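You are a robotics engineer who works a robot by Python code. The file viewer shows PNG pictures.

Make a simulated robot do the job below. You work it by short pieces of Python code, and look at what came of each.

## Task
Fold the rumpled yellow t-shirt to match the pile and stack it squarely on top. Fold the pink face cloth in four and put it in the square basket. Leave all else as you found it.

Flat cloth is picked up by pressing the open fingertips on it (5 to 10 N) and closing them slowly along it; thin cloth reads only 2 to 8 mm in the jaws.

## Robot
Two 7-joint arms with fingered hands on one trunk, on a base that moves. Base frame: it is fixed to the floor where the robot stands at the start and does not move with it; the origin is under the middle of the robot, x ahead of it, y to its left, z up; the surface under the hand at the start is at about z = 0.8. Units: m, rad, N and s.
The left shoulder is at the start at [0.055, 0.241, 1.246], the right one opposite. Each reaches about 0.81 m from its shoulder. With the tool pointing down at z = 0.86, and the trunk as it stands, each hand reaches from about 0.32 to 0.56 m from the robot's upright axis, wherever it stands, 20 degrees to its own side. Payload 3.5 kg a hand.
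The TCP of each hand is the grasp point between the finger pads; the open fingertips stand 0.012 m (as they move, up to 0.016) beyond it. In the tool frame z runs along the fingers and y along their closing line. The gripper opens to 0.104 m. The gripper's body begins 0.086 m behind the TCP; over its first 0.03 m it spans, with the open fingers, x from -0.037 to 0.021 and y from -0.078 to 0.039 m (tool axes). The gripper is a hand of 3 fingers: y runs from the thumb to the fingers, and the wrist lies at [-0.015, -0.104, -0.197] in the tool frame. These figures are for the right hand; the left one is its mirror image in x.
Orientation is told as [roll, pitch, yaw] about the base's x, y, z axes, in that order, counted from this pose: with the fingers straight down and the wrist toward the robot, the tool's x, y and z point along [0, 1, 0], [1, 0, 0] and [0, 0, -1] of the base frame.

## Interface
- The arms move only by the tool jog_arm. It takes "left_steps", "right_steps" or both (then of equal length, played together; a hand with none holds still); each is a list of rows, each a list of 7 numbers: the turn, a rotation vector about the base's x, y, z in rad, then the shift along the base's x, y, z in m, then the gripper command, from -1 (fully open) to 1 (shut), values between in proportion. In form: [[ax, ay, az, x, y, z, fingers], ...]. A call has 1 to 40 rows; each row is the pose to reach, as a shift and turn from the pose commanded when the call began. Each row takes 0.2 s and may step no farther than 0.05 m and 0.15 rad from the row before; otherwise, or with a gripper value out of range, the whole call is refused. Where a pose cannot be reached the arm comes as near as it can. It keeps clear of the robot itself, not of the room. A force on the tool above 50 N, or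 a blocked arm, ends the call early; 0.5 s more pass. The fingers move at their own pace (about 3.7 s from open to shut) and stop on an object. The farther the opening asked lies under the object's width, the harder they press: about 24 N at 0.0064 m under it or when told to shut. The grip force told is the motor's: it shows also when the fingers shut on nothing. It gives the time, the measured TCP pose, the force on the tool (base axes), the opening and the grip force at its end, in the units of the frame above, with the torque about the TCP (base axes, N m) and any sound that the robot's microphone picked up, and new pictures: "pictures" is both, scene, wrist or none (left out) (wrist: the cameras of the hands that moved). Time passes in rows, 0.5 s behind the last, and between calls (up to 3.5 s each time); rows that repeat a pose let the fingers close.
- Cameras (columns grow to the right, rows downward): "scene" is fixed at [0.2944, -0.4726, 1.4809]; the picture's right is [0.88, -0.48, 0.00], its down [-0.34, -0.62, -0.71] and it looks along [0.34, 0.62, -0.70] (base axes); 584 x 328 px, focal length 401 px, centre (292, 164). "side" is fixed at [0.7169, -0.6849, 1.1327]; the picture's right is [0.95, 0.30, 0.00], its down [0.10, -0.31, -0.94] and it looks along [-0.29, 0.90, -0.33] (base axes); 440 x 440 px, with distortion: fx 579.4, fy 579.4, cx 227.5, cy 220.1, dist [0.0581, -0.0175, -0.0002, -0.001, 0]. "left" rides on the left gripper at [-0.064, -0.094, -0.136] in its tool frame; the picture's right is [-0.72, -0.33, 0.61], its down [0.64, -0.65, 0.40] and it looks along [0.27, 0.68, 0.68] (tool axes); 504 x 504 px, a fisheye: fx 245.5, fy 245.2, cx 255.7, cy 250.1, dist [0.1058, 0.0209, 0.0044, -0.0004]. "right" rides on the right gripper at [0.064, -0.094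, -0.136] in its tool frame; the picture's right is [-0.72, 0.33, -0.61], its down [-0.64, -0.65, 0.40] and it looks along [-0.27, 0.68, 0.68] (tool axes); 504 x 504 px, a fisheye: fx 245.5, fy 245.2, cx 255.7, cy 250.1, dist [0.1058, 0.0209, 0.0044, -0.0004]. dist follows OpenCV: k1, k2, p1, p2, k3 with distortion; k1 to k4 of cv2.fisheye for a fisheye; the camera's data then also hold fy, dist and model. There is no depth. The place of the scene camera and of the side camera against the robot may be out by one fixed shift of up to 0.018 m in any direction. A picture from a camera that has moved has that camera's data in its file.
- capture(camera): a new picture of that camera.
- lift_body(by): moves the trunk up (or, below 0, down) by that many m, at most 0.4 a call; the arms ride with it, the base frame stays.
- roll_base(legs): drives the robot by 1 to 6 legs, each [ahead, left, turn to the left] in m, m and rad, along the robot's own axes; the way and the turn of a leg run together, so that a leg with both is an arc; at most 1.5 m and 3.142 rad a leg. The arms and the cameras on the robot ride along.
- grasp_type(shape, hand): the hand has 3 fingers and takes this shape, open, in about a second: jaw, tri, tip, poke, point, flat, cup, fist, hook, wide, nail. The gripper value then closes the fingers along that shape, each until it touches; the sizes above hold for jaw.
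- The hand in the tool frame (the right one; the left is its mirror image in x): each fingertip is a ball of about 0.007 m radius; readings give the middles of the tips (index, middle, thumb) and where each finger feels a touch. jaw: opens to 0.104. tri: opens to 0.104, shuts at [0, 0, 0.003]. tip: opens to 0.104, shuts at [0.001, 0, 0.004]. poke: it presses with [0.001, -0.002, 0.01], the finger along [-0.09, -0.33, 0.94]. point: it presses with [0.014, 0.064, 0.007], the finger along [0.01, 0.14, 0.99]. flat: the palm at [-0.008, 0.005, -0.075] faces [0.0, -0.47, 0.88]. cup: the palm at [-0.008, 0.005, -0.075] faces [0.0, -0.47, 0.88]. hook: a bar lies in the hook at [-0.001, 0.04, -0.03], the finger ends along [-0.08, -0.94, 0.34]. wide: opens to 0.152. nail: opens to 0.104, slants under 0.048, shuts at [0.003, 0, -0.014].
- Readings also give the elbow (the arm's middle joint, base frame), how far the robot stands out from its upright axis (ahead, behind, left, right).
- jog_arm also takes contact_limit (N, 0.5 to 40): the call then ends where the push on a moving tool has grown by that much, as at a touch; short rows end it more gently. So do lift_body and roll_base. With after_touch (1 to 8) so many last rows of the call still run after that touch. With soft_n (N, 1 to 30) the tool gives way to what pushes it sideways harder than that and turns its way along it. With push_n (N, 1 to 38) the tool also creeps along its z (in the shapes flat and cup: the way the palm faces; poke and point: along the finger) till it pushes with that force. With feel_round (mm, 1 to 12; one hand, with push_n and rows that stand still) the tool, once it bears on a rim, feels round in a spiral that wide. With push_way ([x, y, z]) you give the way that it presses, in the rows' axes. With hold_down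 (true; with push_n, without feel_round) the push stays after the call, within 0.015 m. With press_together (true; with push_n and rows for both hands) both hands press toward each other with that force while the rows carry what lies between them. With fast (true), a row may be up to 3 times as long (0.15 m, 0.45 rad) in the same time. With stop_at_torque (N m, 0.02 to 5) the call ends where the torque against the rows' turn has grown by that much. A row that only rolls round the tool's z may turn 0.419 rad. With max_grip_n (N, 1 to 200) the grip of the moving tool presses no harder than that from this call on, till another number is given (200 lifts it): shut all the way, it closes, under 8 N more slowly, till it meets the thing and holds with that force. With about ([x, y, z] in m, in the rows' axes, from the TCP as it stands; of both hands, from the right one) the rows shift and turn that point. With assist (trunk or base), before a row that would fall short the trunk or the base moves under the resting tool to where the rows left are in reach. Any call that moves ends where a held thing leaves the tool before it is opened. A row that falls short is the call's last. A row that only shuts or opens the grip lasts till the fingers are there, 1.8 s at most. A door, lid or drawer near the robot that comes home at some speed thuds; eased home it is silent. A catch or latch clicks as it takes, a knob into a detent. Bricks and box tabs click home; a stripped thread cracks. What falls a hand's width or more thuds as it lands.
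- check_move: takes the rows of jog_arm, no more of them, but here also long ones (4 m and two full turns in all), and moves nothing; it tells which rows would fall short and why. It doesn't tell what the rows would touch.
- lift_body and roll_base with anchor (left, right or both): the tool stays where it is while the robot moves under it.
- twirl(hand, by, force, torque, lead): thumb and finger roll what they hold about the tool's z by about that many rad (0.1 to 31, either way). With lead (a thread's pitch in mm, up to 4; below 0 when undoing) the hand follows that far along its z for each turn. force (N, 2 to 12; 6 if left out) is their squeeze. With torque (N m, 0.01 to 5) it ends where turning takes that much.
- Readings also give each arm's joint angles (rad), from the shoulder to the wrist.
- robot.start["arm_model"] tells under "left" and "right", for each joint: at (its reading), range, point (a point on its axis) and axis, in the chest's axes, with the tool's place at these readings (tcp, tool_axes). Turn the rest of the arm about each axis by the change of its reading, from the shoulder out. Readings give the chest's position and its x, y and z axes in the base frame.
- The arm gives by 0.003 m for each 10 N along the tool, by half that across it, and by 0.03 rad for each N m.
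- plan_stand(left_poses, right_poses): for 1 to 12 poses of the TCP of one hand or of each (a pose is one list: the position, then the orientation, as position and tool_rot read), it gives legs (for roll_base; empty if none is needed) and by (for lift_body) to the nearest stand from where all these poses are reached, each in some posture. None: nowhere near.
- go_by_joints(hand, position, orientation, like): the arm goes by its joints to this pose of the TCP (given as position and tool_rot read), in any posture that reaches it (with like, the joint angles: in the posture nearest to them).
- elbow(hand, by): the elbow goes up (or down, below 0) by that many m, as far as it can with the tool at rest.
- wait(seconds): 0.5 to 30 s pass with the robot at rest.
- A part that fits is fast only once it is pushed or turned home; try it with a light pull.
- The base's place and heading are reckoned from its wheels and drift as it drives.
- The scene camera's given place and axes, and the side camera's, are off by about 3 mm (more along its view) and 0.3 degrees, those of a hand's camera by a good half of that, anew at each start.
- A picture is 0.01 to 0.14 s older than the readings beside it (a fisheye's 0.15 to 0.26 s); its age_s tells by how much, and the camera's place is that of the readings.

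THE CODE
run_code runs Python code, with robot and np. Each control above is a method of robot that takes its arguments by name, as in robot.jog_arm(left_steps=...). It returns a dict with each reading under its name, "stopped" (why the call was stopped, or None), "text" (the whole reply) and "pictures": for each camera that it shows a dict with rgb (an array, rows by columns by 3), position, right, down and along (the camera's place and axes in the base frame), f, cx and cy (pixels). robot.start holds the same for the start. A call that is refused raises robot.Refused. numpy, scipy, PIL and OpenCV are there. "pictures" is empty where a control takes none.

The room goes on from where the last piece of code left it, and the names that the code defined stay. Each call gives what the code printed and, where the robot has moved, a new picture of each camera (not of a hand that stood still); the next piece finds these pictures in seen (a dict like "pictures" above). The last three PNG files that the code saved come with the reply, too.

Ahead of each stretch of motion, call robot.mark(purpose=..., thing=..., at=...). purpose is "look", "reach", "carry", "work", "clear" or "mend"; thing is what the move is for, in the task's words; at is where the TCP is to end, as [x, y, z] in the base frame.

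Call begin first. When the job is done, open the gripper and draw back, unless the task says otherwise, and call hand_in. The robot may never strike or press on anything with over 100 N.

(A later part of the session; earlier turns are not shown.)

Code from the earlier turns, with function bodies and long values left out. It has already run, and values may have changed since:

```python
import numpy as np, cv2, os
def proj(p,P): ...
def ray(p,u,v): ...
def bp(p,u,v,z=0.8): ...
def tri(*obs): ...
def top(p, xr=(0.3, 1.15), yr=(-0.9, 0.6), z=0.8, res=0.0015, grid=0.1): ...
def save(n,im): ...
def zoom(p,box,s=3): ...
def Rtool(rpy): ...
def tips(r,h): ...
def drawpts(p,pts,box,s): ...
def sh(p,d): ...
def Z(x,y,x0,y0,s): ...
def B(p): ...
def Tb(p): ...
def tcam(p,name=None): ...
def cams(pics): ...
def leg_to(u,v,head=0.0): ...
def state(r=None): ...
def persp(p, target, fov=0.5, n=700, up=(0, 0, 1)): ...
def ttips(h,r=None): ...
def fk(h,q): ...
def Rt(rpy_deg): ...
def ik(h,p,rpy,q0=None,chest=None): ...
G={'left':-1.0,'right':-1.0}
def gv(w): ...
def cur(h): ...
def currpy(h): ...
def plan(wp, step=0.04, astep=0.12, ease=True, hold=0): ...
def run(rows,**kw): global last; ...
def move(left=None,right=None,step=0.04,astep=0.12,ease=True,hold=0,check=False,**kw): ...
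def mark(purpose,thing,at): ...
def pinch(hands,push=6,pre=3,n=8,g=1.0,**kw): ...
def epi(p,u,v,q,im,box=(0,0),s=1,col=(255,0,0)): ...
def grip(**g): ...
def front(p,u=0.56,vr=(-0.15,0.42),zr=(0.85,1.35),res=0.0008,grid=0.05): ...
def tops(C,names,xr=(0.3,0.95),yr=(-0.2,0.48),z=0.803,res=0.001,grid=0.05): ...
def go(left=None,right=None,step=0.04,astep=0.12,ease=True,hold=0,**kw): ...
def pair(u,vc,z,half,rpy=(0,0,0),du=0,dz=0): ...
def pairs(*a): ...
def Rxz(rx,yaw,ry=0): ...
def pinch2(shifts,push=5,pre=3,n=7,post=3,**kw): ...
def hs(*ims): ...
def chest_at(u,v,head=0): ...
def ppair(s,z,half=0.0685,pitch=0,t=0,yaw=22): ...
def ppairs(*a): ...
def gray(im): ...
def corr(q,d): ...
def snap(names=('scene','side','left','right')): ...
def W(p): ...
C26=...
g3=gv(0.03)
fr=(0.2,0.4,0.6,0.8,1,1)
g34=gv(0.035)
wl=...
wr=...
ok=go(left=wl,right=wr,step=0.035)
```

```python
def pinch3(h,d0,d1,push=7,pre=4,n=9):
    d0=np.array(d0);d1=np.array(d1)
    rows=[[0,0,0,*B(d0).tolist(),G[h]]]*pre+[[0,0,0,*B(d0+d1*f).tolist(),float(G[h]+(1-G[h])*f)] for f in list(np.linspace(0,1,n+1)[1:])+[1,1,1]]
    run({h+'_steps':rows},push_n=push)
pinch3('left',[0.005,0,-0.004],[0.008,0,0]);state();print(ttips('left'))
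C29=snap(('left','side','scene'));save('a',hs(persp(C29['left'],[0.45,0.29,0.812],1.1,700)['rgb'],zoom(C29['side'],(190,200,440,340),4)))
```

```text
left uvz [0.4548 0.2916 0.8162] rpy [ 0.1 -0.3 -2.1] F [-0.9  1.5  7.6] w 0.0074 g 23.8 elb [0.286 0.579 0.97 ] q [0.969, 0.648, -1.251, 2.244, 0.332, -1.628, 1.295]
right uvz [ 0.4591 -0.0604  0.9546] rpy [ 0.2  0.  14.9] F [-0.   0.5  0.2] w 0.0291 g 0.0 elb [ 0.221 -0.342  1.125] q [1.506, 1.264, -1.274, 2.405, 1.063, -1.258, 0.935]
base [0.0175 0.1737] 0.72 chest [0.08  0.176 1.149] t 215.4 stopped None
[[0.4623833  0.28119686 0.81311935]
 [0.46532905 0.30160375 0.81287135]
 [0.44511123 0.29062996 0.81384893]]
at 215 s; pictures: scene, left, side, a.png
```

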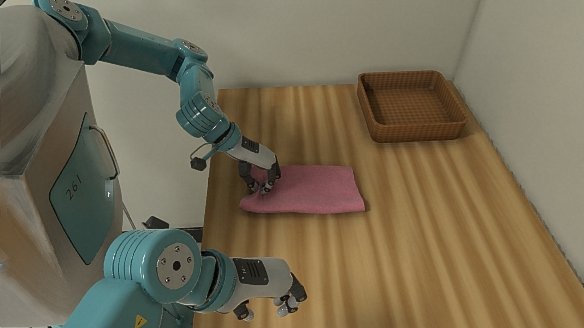

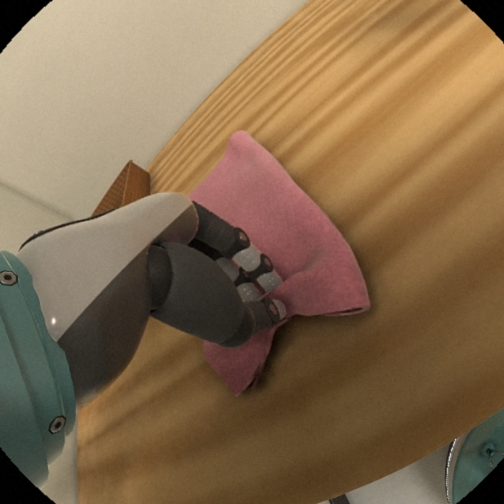

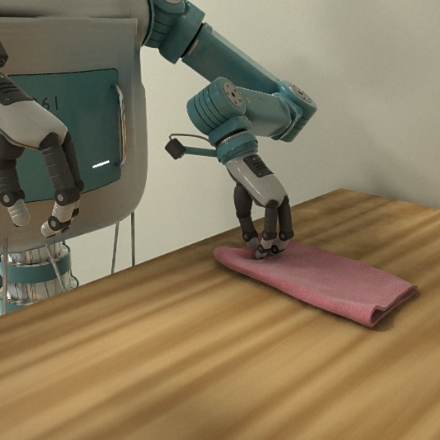

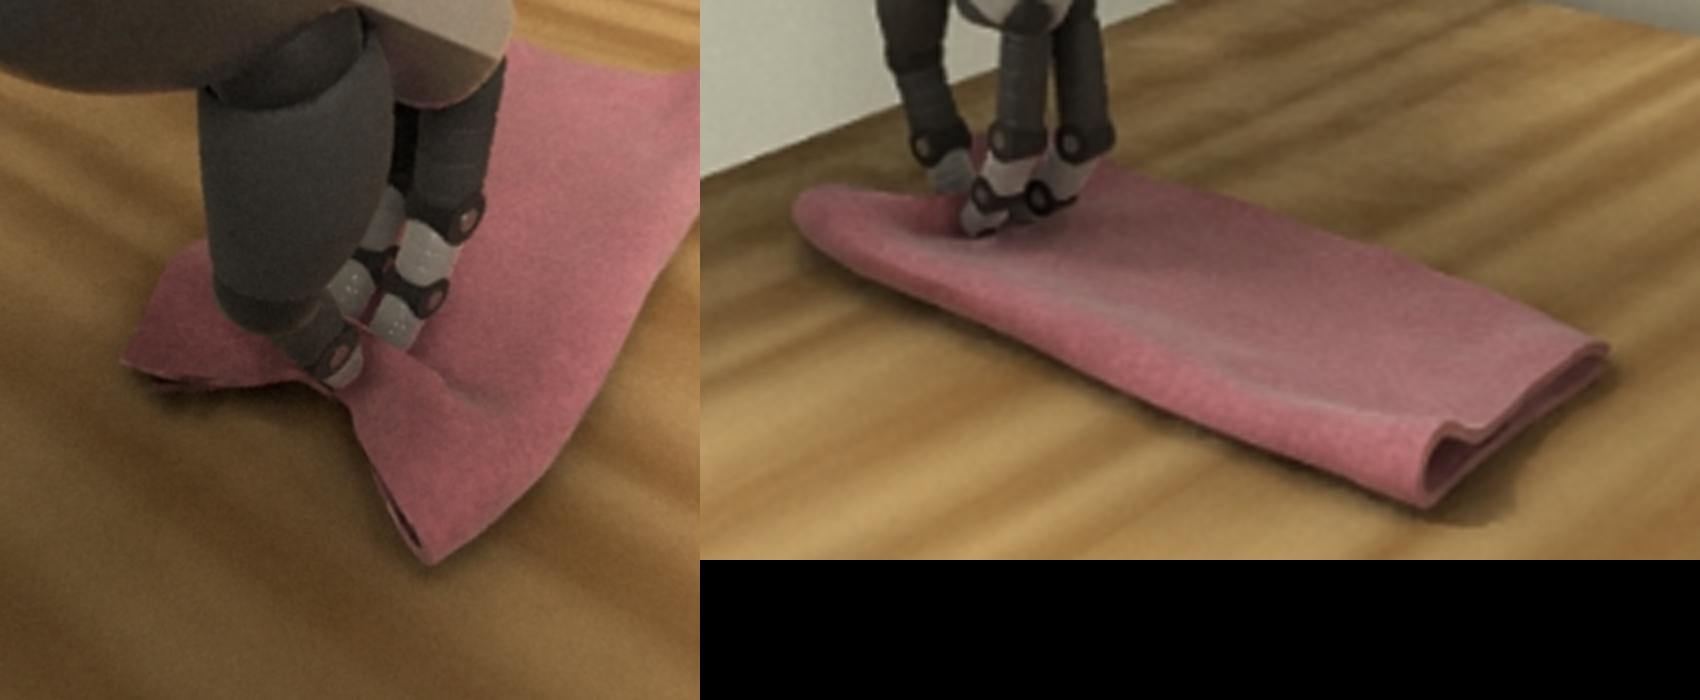

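```python
mark('work','pink face cloth second fold',[0.618,0.281,0.835])
wl=[([0.468,0.291,0.855],[0,5,-2],None),([0.51,0.288,0.885],[0,14,-2],None),([0.55,0.286,0.892],[0,22,-2],None)]
ok=go(left=wl,step=0.02,astep=0.08)
if ok:
    state();C29=snap(('left','side','scene','right'));save('a',hs(persp(C29['left'],[0.55,0.29,0.85],1.1,700)['rgb'],zoom(C29['side'],(190,170,440,340),4)))
```

```text
left uvz [0.5496 0.286  0.8884] rpy [ 0.4 22.1 -1.9] F [ 0.2 -1.   0.4] w 0.0034 g 23.6 elb [0.362 0.511 1.03 ] q [1.286, 0.389, -1.023, 1.597, 0.908, -1.759, 0.908]
right uvz [ 0.4594 -0.0603  0.9545] rpy [ 0.2  0.  14.9] F [0.1 0.7 0.2] w 0.0291 g 0.1 elb [ 0.221 -0.342  1.125] q [1.506, 1.264, -1.274, 2.405, 1.063, -1.258, 0.935]
base [0.0175 0.1737] 0.72 chest [0.08  0.176 1.148] t 217.5 stopped None
at 219 s; pictures: scene, left, side, a.png
```

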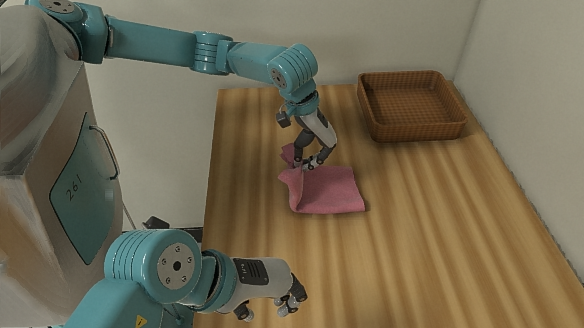

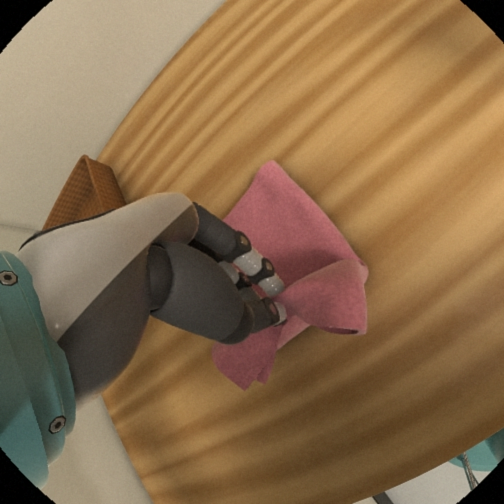

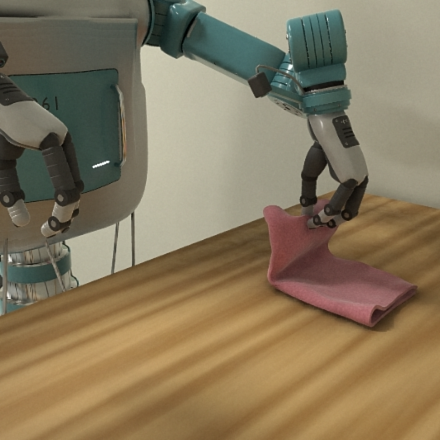

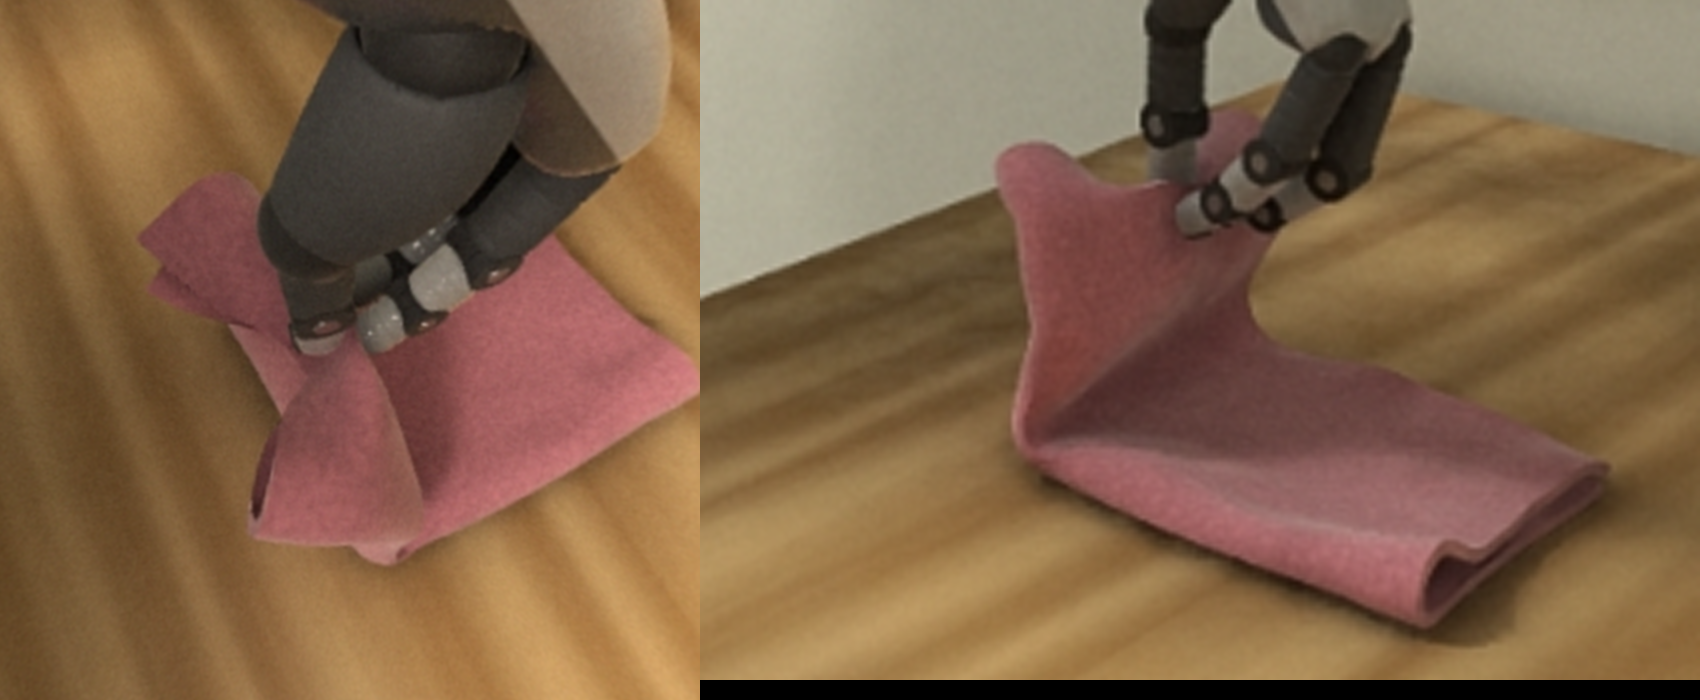

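```python
state()
mark('work','pink face cloth second fold',[0.618,0.281,0.838])
wl=[([0.59,0.283,0.872],[0,30,-2],None),([0.618,0.281,0.840],[0,36,-2],None)]
ok=go(left=wl,step=0.016,astep=0.07)
if ok:
    state();C30=snap(('left','side','scene','right'))
    save('a',hs(persp(C30['left'],[0.61,0.285,0.82],1.1,700)['rgb'],zoom(C30['side'],(220,190,440,340),4.5)))
    save('b',tops(C30,('scene','left'),(0.48,0.74),(0.15,0.42),0.812,0.0005,0.025))
```

```text
left uvz [0.5496 0.286  0.8884] rpy [ 0.4 22.1 -1.9] F [ 0.2 -1.   0.4] w 0.0034 g 23.6 elb [0.362 0.511 1.03 ] q [1.286, 0.389, -1.023, 1.597, 0.908, -1.759, 0.908]
right uvz [ 0.4594 -0.0603  0.9545] rpy [ 0.2  0.  14.9] F [0.1 0.7 0.2] w 0.0291 g 0.1 elb [ 0.221 -0.342  1.125] q [1.506, 1.264, -1.274, 2.405, 1.063, -1.258, 0.935]
base [0.0175 0.1737] 0.72 chest [0.08  0.176 1.148] t 217.5 stopped None
left uvz [0.6178 0.2799 0.8407] rpy [-0.3 36.2 -2.1] F [ 0.3 -0.9  1.2] w 0.0003 g 24.0 elb [0.391 0.4   1.071] q [1.454, 0.019, -1.038, 0.588, 0.97, -1.581, 0.438]
right uvz [ 0.4595 -0.0605  0.9544] rpy [ 0.2  0.  14.9] F [ 0.2  0.8 -0.1] w 0.0291 g 0.0 elb [ 0.221 -0.342  1.125] q [1.506, 1.262, -1.274, 2.405, 1.063, -1.258, 0.937]
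base [0.0175 0.1737] 0.72 chest [0.081 0.176 1.148] t 220.2 stopped None
at 221 s; pictures: scene, left, side, a.png, b.png
```

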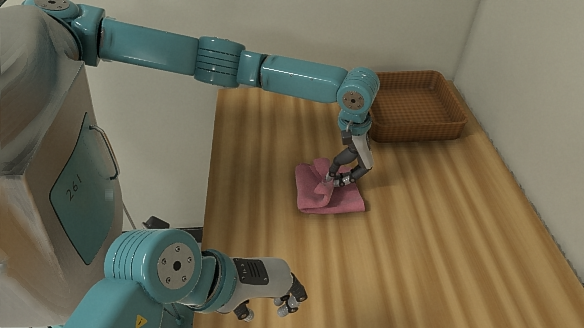

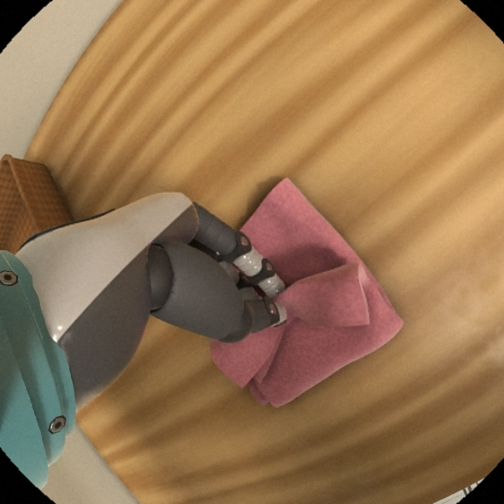

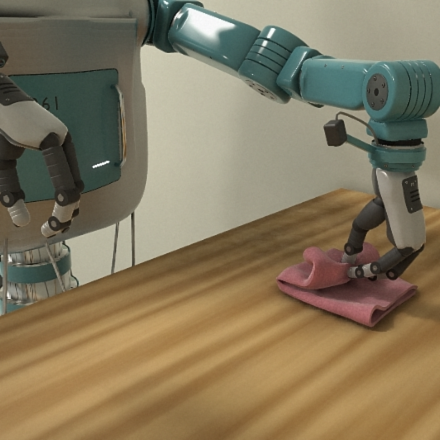

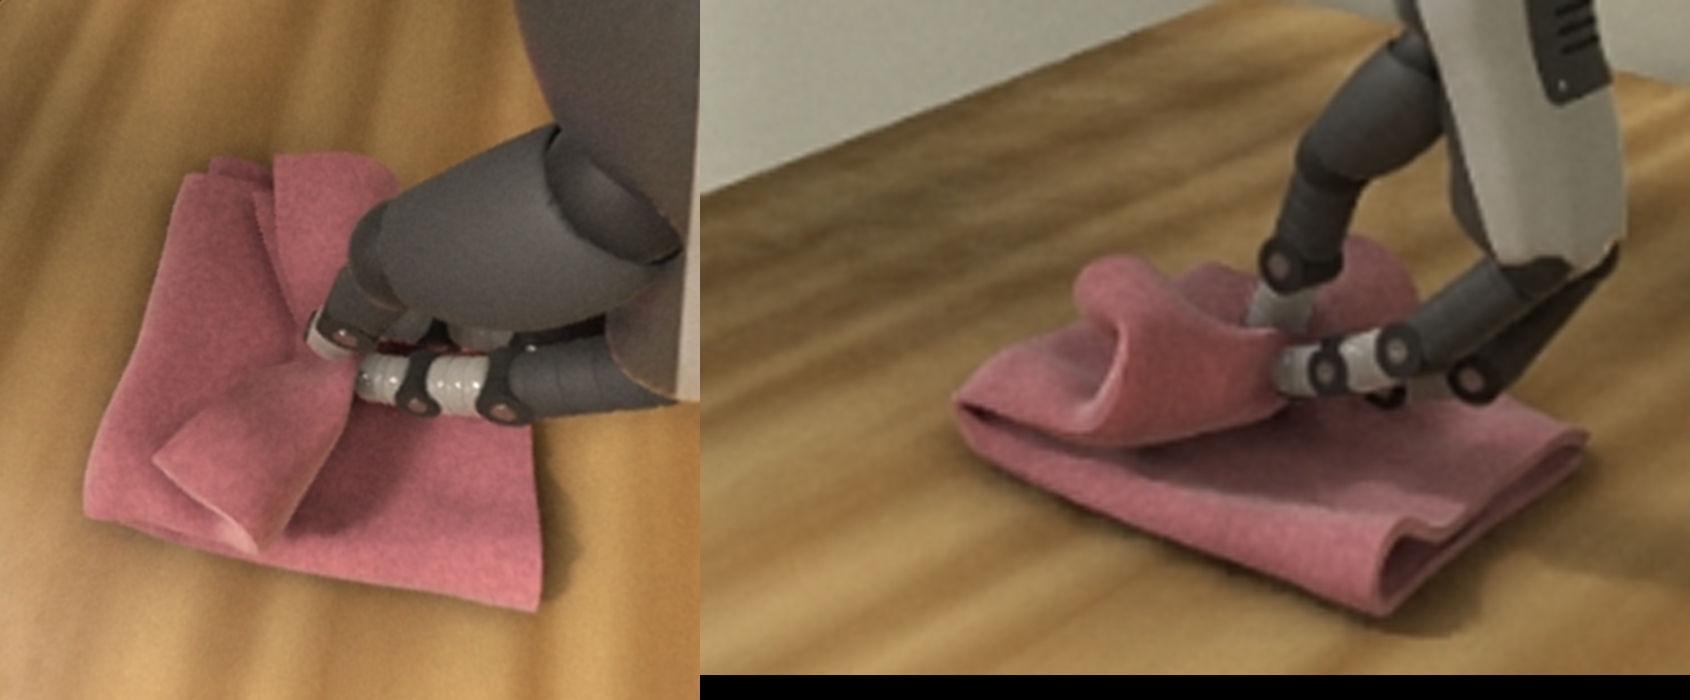

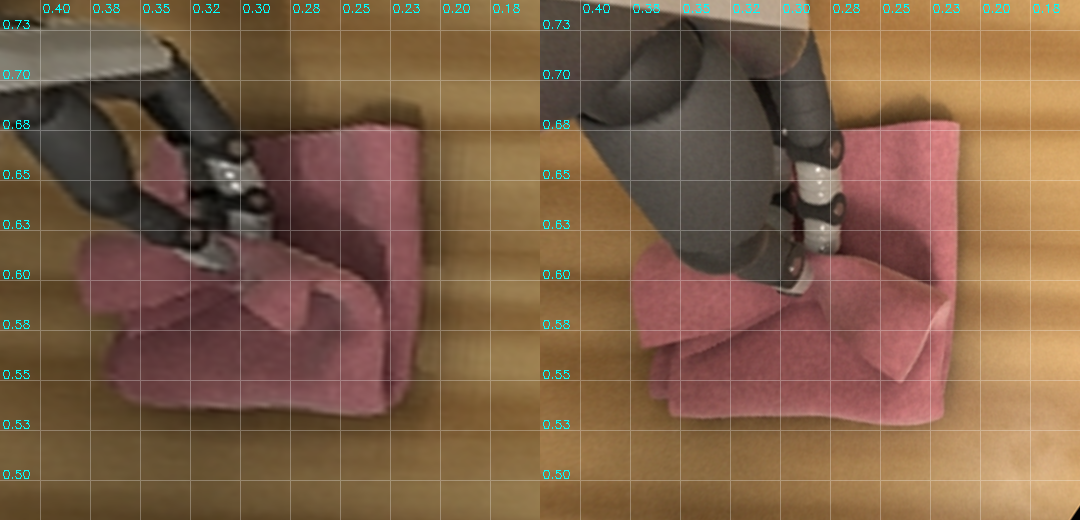

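```python
ok=go(left=[([0.645,0.279,0.839],[0,26,-2],None)],step=0.012,astep=0.06)
if ok:
    state();C30=snap(('left','side','scene'))
    save('a',hs(persp(C30['left'],[0.62,0.285,0.82],1.1,700)['rgb'],zoom(C30['side'],(220,190,440,340),4.5)))
    save('b',tops(C30,('scene','left'),(0.48,0.74),(0.15,0.42),0.812,0.0005,0.025))
```

```text
left uvz [0.6445 0.2796 0.8388] rpy [ 0.  26.3 -1.9] F [-0.1 -0.7  0.5] w 0.0 g 24.1 elb [0.389 0.42  1.059] q [1.415, 0.086, -1.051, 0.754, 0.897, -1.475, 0.518]
right uvz [ 0.4594 -0.0604  0.9544] rpy [ 0.2  0.  14.9] F [0.2 0.8 0. ] w 0.0291 g 0.1 elb [ 0.221 -0.342  1.125] q [1.506, 1.264, -1.274, 2.405, 1.063, -1.258, 0.935]
base [0.0175 0.1737] 0.72 chest [0.081 0.176 1.148] t 221.9 stopped None
at 222 s; pictures: scene, left, side, a.png, b.png
```

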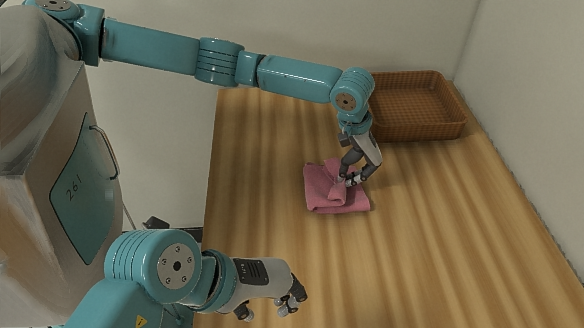

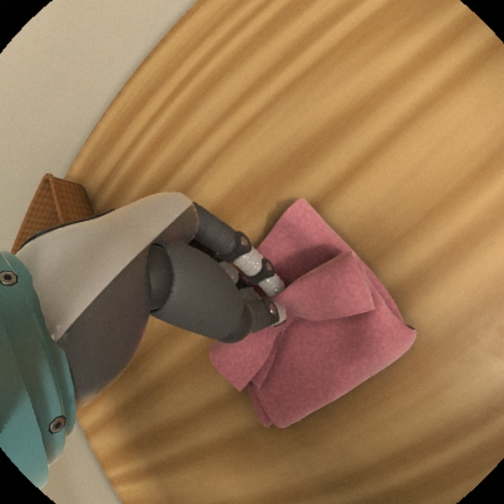

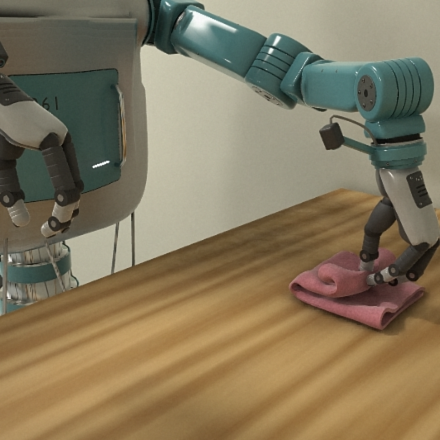

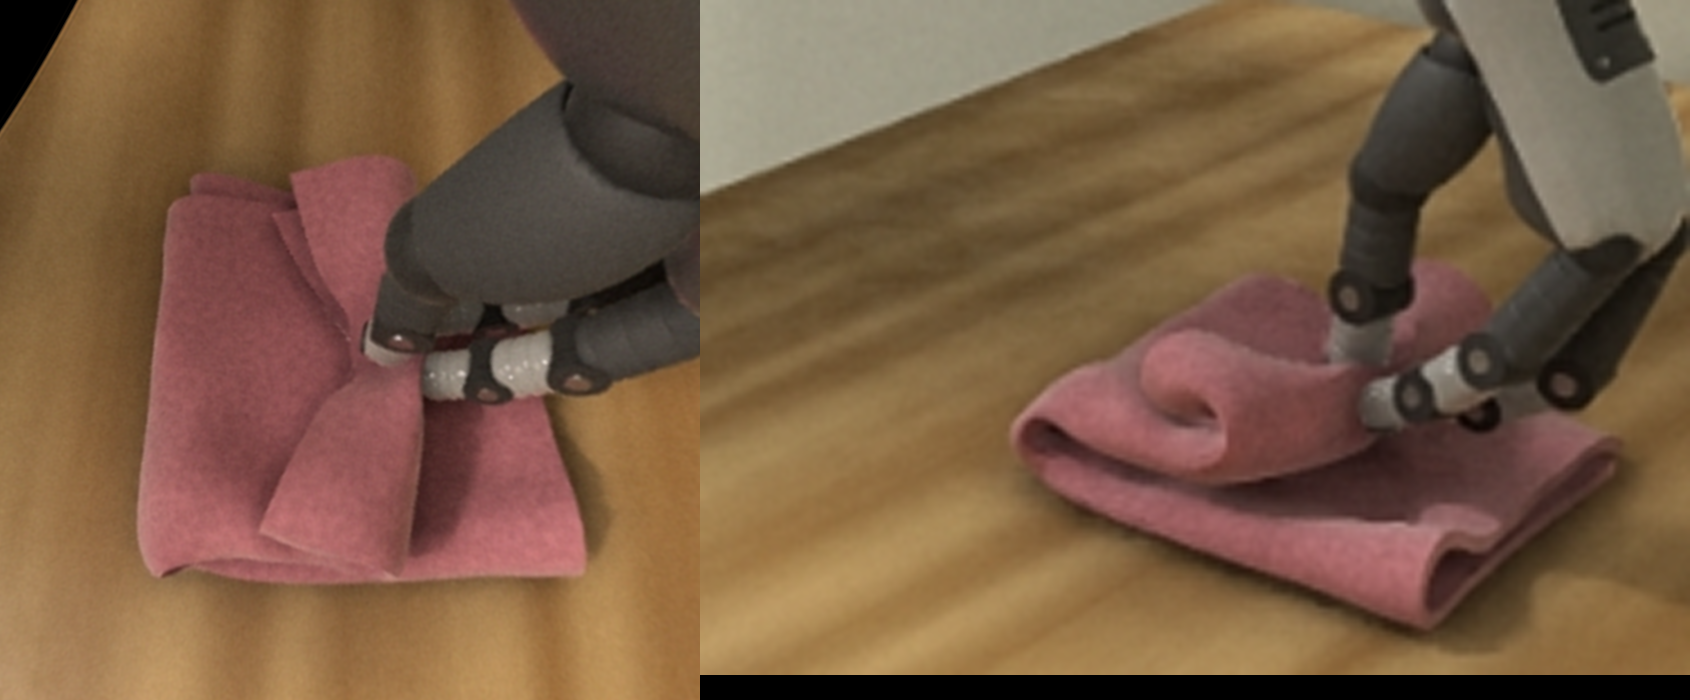

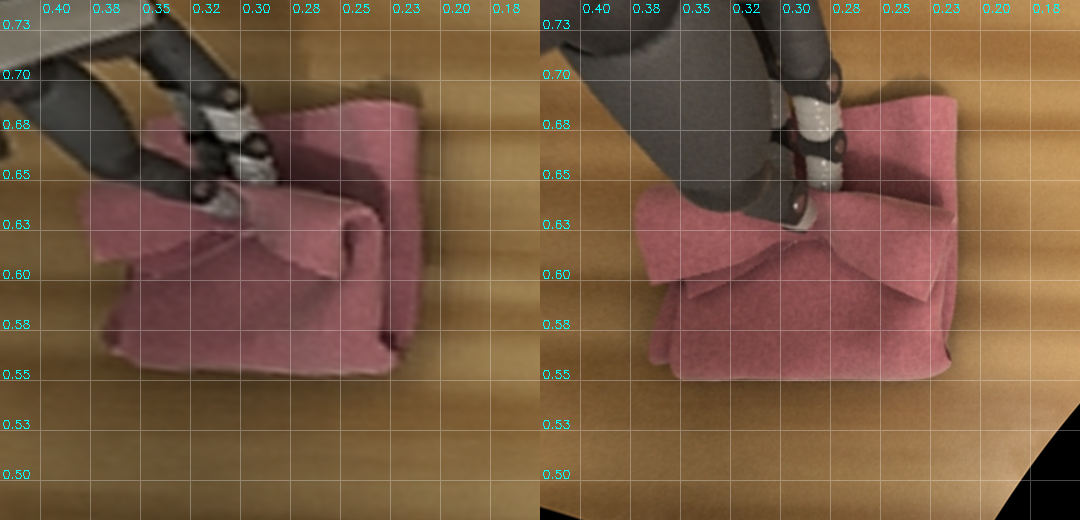

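```python
mark('clear','pink face cloth',[0.60,0.285,0.915])
g3=gv(0.03);fr=(0.2,0.4,0.6,0.8,1,1)
run({'left_steps':[[0,0,0,*B([0.008*f,0,0.012*f]).tolist(),1+(g3-1)*f] for f in fr]})
ok=go(left=[([0.66,0.28,0.89],[0,16,-2],None),([0.625,0.283,0.92],[0,5,-2],None)],step=0.025)
if ok:
    state();C31=snap(('left','side','scene'))
    save('a',hs(persp(C31['left'],[0.62,0.285,0.82],1.0,700)['rgb'],zoom(C31['side'],(220,190,440,340),4.5)))
    save('b',tops(C31,('scene','left'),(0.48,0.74),(0.15,0.42),0.815,0.0005,0.025))
```

```text
left uvz [0.6245 0.2832 0.9193] rpy [ 0.2  4.8 -1.7] F [-0.  -0.2  0. ] w 0.0298 g 0.0 elb [0.37  0.512 1.051] q [1.368, 0.394, -1.082, 1.548, 0.737, -1.541, 0.902]
right uvz [ 0.4594 -0.0606  0.9543] rpy [ 0.2  0.  14.9] F [ 0.1  0.6 -0.1] w 0.0291 g 0.0 elb [ 0.22  -0.343  1.125] q [1.504, 1.264, -1.276, 2.403, 1.061, -1.257, 0.935]
base [0.0175 0.1737] 0.72 chest [0.08  0.176 1.149] t 225.0 stopped None
at 225 s; pictures: scene, left, side, a.png, b.png
```

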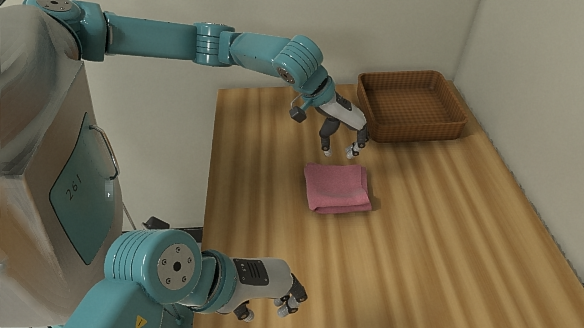

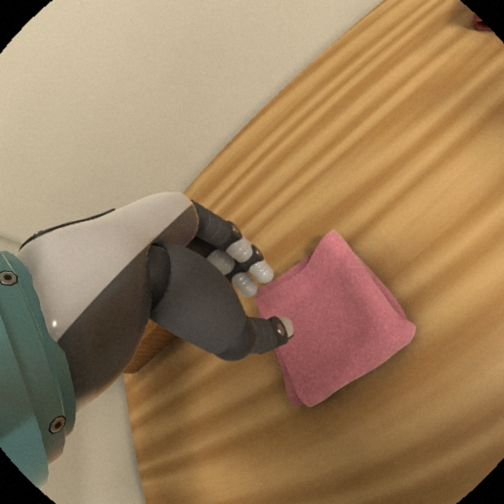

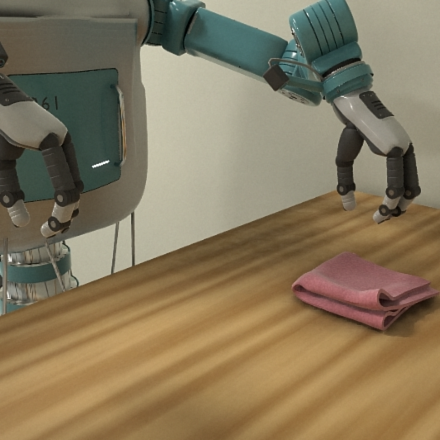

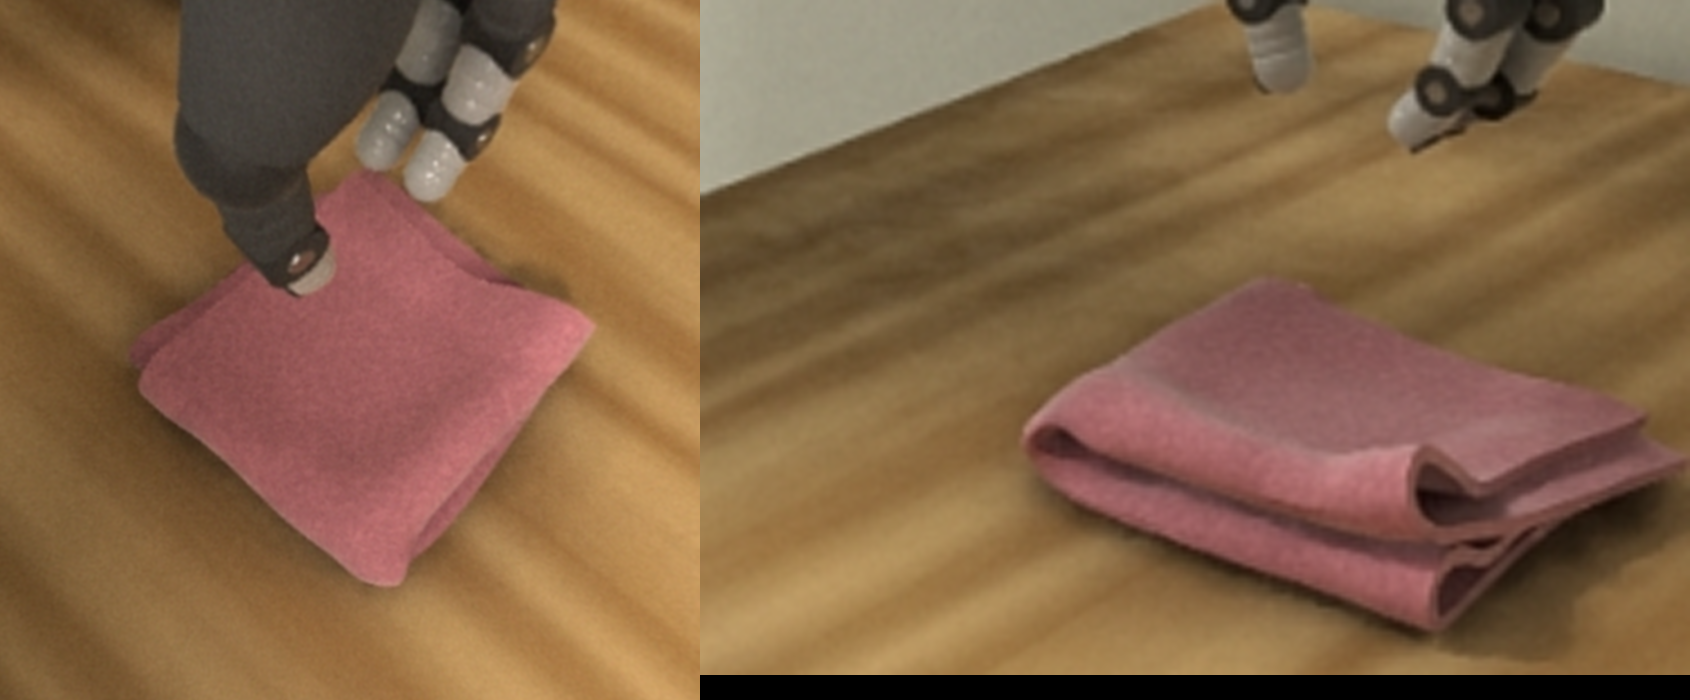

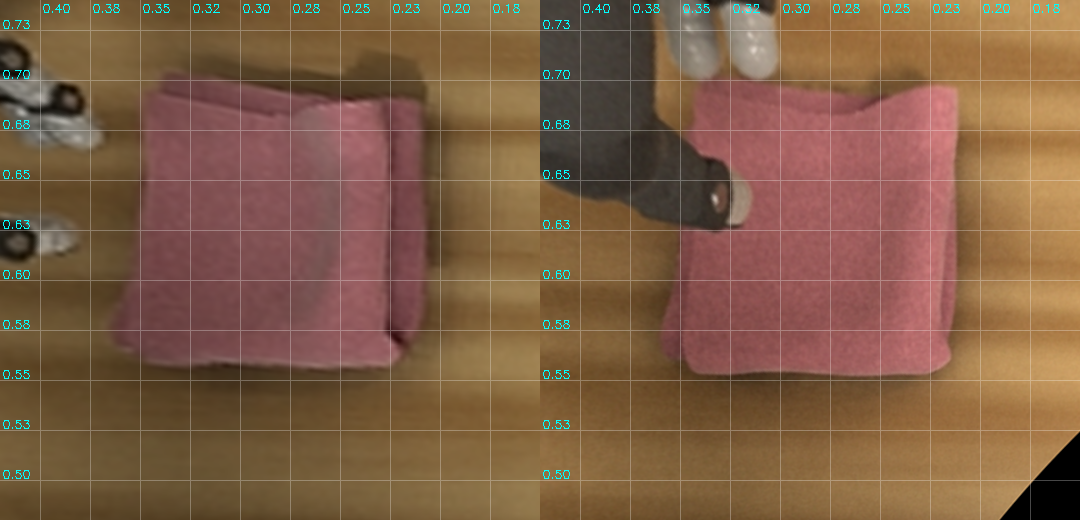

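```python
mark('reach','folded pink face cloth',[0.572,0.285,0.822])
wl=[([0.585,0.285,0.885],[0,-3,-2],gv(0.04)),([0.571,0.285,0.852],[0,-8,-2],None),([0.571,0.285,0.824],[0,-8,-2],None)]
ok=go(left=wl,step=0.02)
if ok:
    print(ttips('left'))
    pinch3('left',[0,0,-0.002],[0.008,0,0],push=6,pre=4,n=9);state();print(ttips('left'))
    C32=snap(('left','side'));save('a',hs(persp(C32['left'],[0.59,0.285,0.815],1.0,700)['rgb'],zoom(C32['side'],(220,190,440,340),4.5)))
```

```text
[[0.59759646 0.27841211 0.82417864]
 [0.59890282 0.29527372 0.82452456]
 [0.54365373 0.28598556 0.81746711]]
left uvz [0.5809 0.2845 0.8206] rpy [ 0.  -8.3 -2.2] F [-1.2 -1.7  6.6] w 0.0109 g 24.4 elb [0.317 0.55  0.984] q [1.08, 0.538, -1.223, 1.841, 0.3, -1.344, 1.168]
right uvz [ 0.459  -0.0604  0.9546] rpy [ 0.2  0.  14.9] F [0.1 0.6 0.3] w 0.0291 g 0.1 elb [ 0.221 -0.342  1.125] q [1.504, 1.264, -1.276, 2.403, 1.061, -1.257, 0.935]
base [0.0175 0.1737] 0.72 chest [0.08  0.176 1.149] t 232.2 stopped None
[[0.59460378 0.27588821 0.81809787]
 [0.59370628 0.29463647 0.81947879]
 [0.57400801 0.28318415 0.8183867 ]]
at 232 s; pictures: scene, left, side, a.png
```

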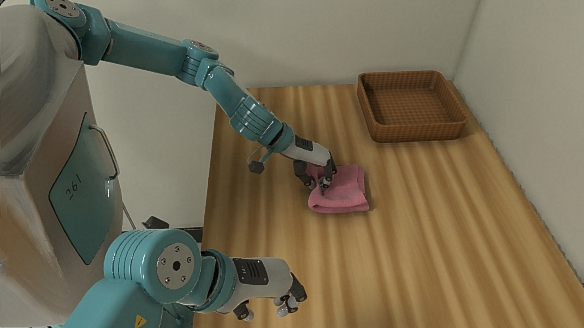

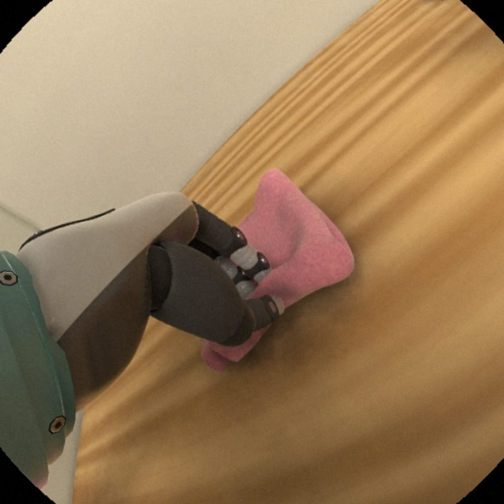

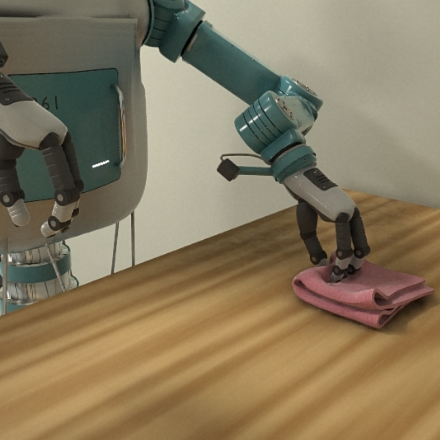

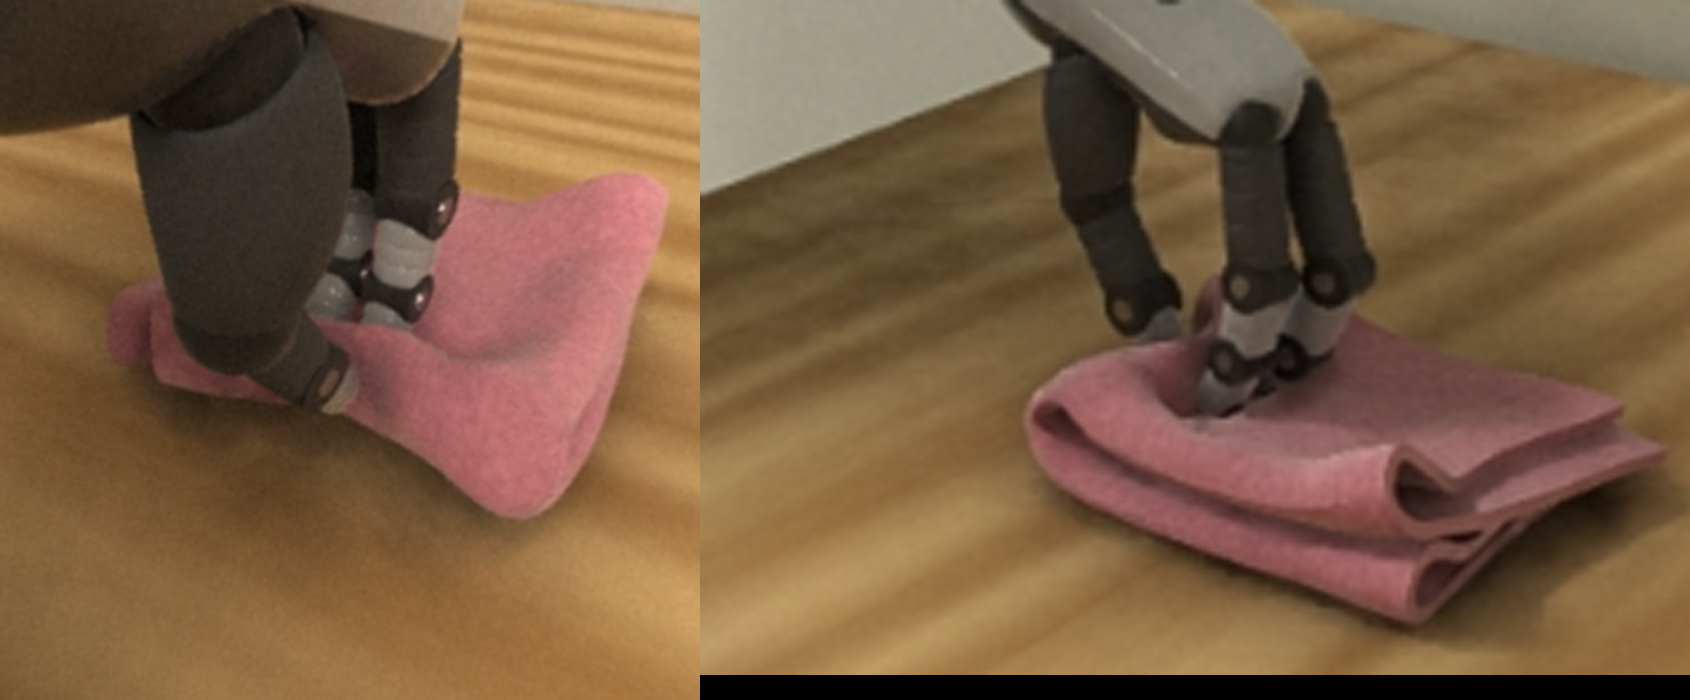

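```python
mark('carry','folded pink face cloth',[0.818,0.551,0.83])
ok=go(left=[([0.595,0.287,0.88],[0,-14,-2],None),([0.63,0.31,0.96],[0,-24,-2],None),([0.665,0.36,1.01],[0,-30,-2],None)],step=0.025)
if ok:
    state();C33=snap(('left','side','scene','right'))
    save('a',hs(zoom(C33['scene'],(310,50,470,200),4.5),zoom(C33['side'],(300,60,440,260),3.4),persp(C33['right'],[0.68,0.36,0.95],0.6,680)['rgb']))
```

```text
left uvz [0.6643 0.3602 1.0065] rpy [ -0.1 -30.   -1.8] F [-0.7  0.  -1.1] w 0.009 g 24.0 elb [0.319 0.602 1.051] q [1.295, 0.731, -1.052, 1.922, 0.323, -1.218, 1.058]
right uvz [ 0.4594 -0.0604  0.9545] rpy [ 0.2  0.  14.9] F [-0.   0.8  0.2] w 0.0291 g 0.1 elb [ 0.221 -0.342  1.125] q [1.508, 1.264, -1.274, 2.405, 1.065, -1.26, 0.935]
base [0.0175 0.1737] 0.72 chest [0.081 0.176 1.148] t 234.9 stopped None
at 236 s; pictures: scene, left, side, a.png
```

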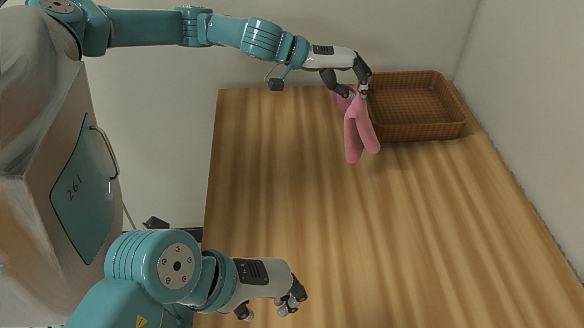

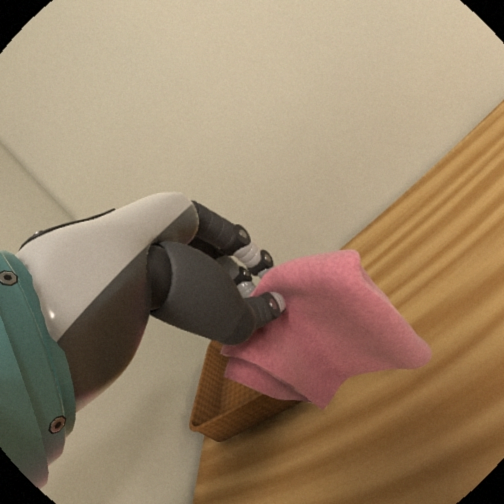

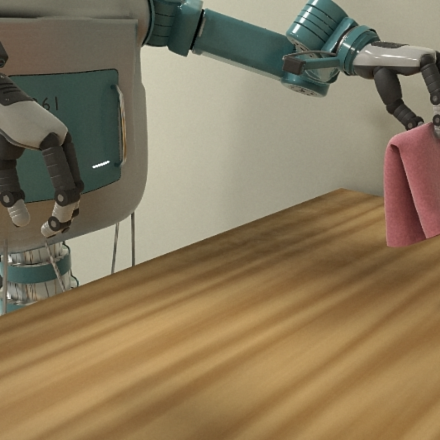

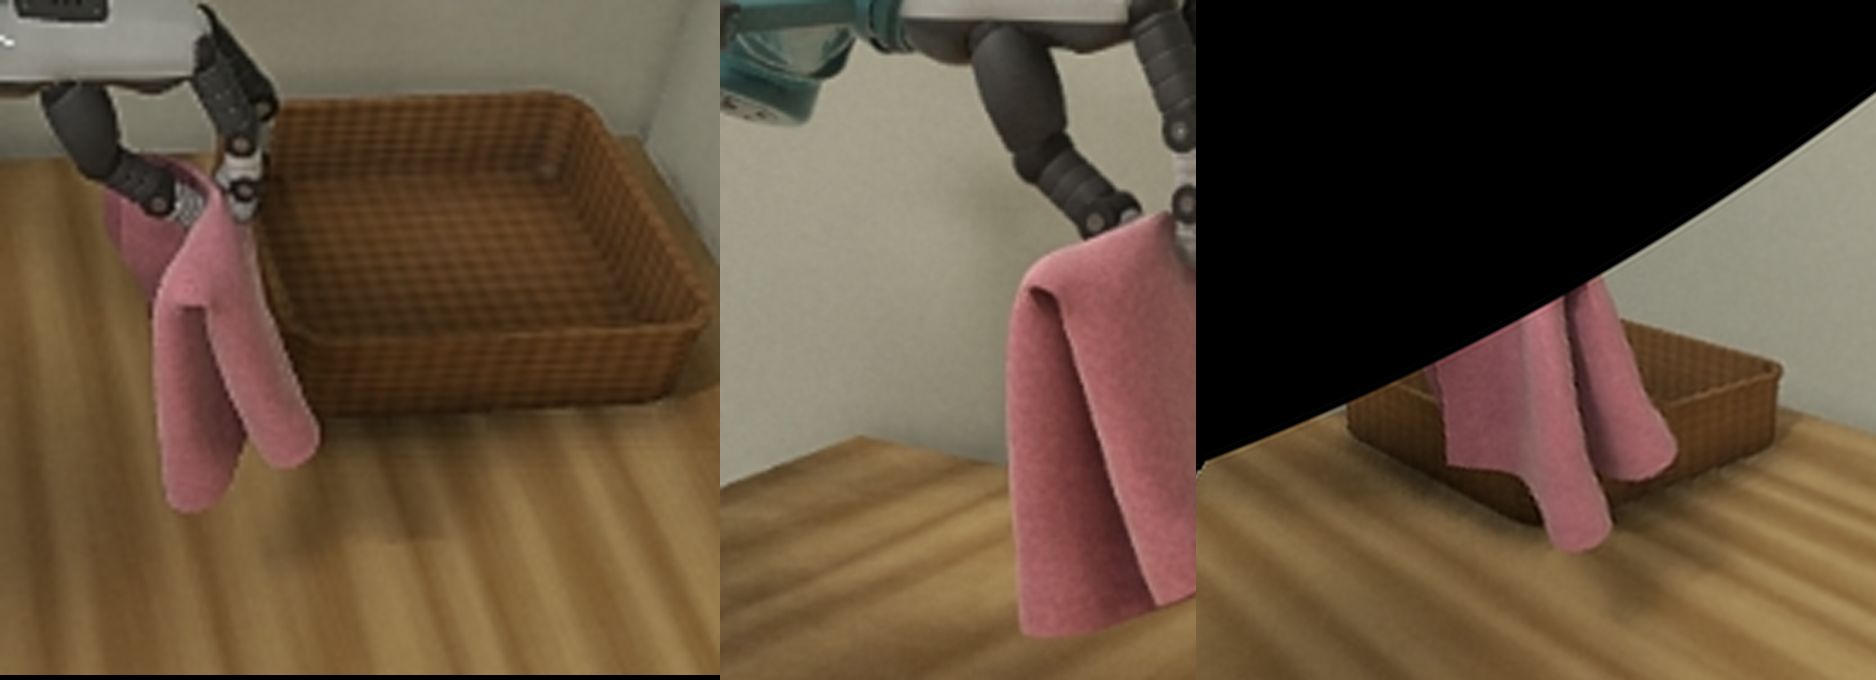

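```python
print('near half',tri((C33['side'],393,246),(C33['scene'],352,162)),'far half',tri((C33['side'],430,237),(C33['scene'],374,153)))
last=robot.roll_base(legs=[leg_to(0.105,0.19,np.radians(0.72))]);state()
C34=snap()
T2=np.vstack([ttips('left'),ttips('right')])
save('a',hs(drawpts(C34['scene'],T2,(330,40,480,200),4),drawpts(C34['scene'],T2,(260,250,380,328),5),drawpts(C34['side'],T2,(120,160,280,280),4)))
save('b',hs(*[top(C34[n],(0.7,1.03),(0.39,0.73),0.86,0.0006,0.025) for n in('scene','right')]))
```

```text
near half (array([0.65860432, 0.29851423, 0.87219107]), [0.0005484248806913776, 0.0005484248806914343]) far half (array([0.7034876 , 0.29742957, 0.89603747]), [0.0010201847510404691, 0.0010201847510406105])
left uvz [0.7523 0.3759 1.0067] rpy [ -0.1 -30.   -1.9] F [-0.9  0.7 -1.4] w 0.009 g 24.0 elb [0.408 0.618 1.051] q [1.295, 0.731, -1.052, 1.922, 0.323, -1.218, 1.058]
right uvz [ 0.5472 -0.0446  0.9546] rpy [ 0.2  0.  14.9] F [-0.   0.8  0.4] w 0.0291 g 0.2 elb [ 0.309 -0.326  1.125] q [1.508, 1.264, -1.274, 2.405, 1.065, -1.26, 0.935]
base [0.1099 0.1897] 0.49 chest [0.169 0.192 1.148] t 238.0 stopped None
at 240 s; pictures: scene, right, left, side, a.png, b.png
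```

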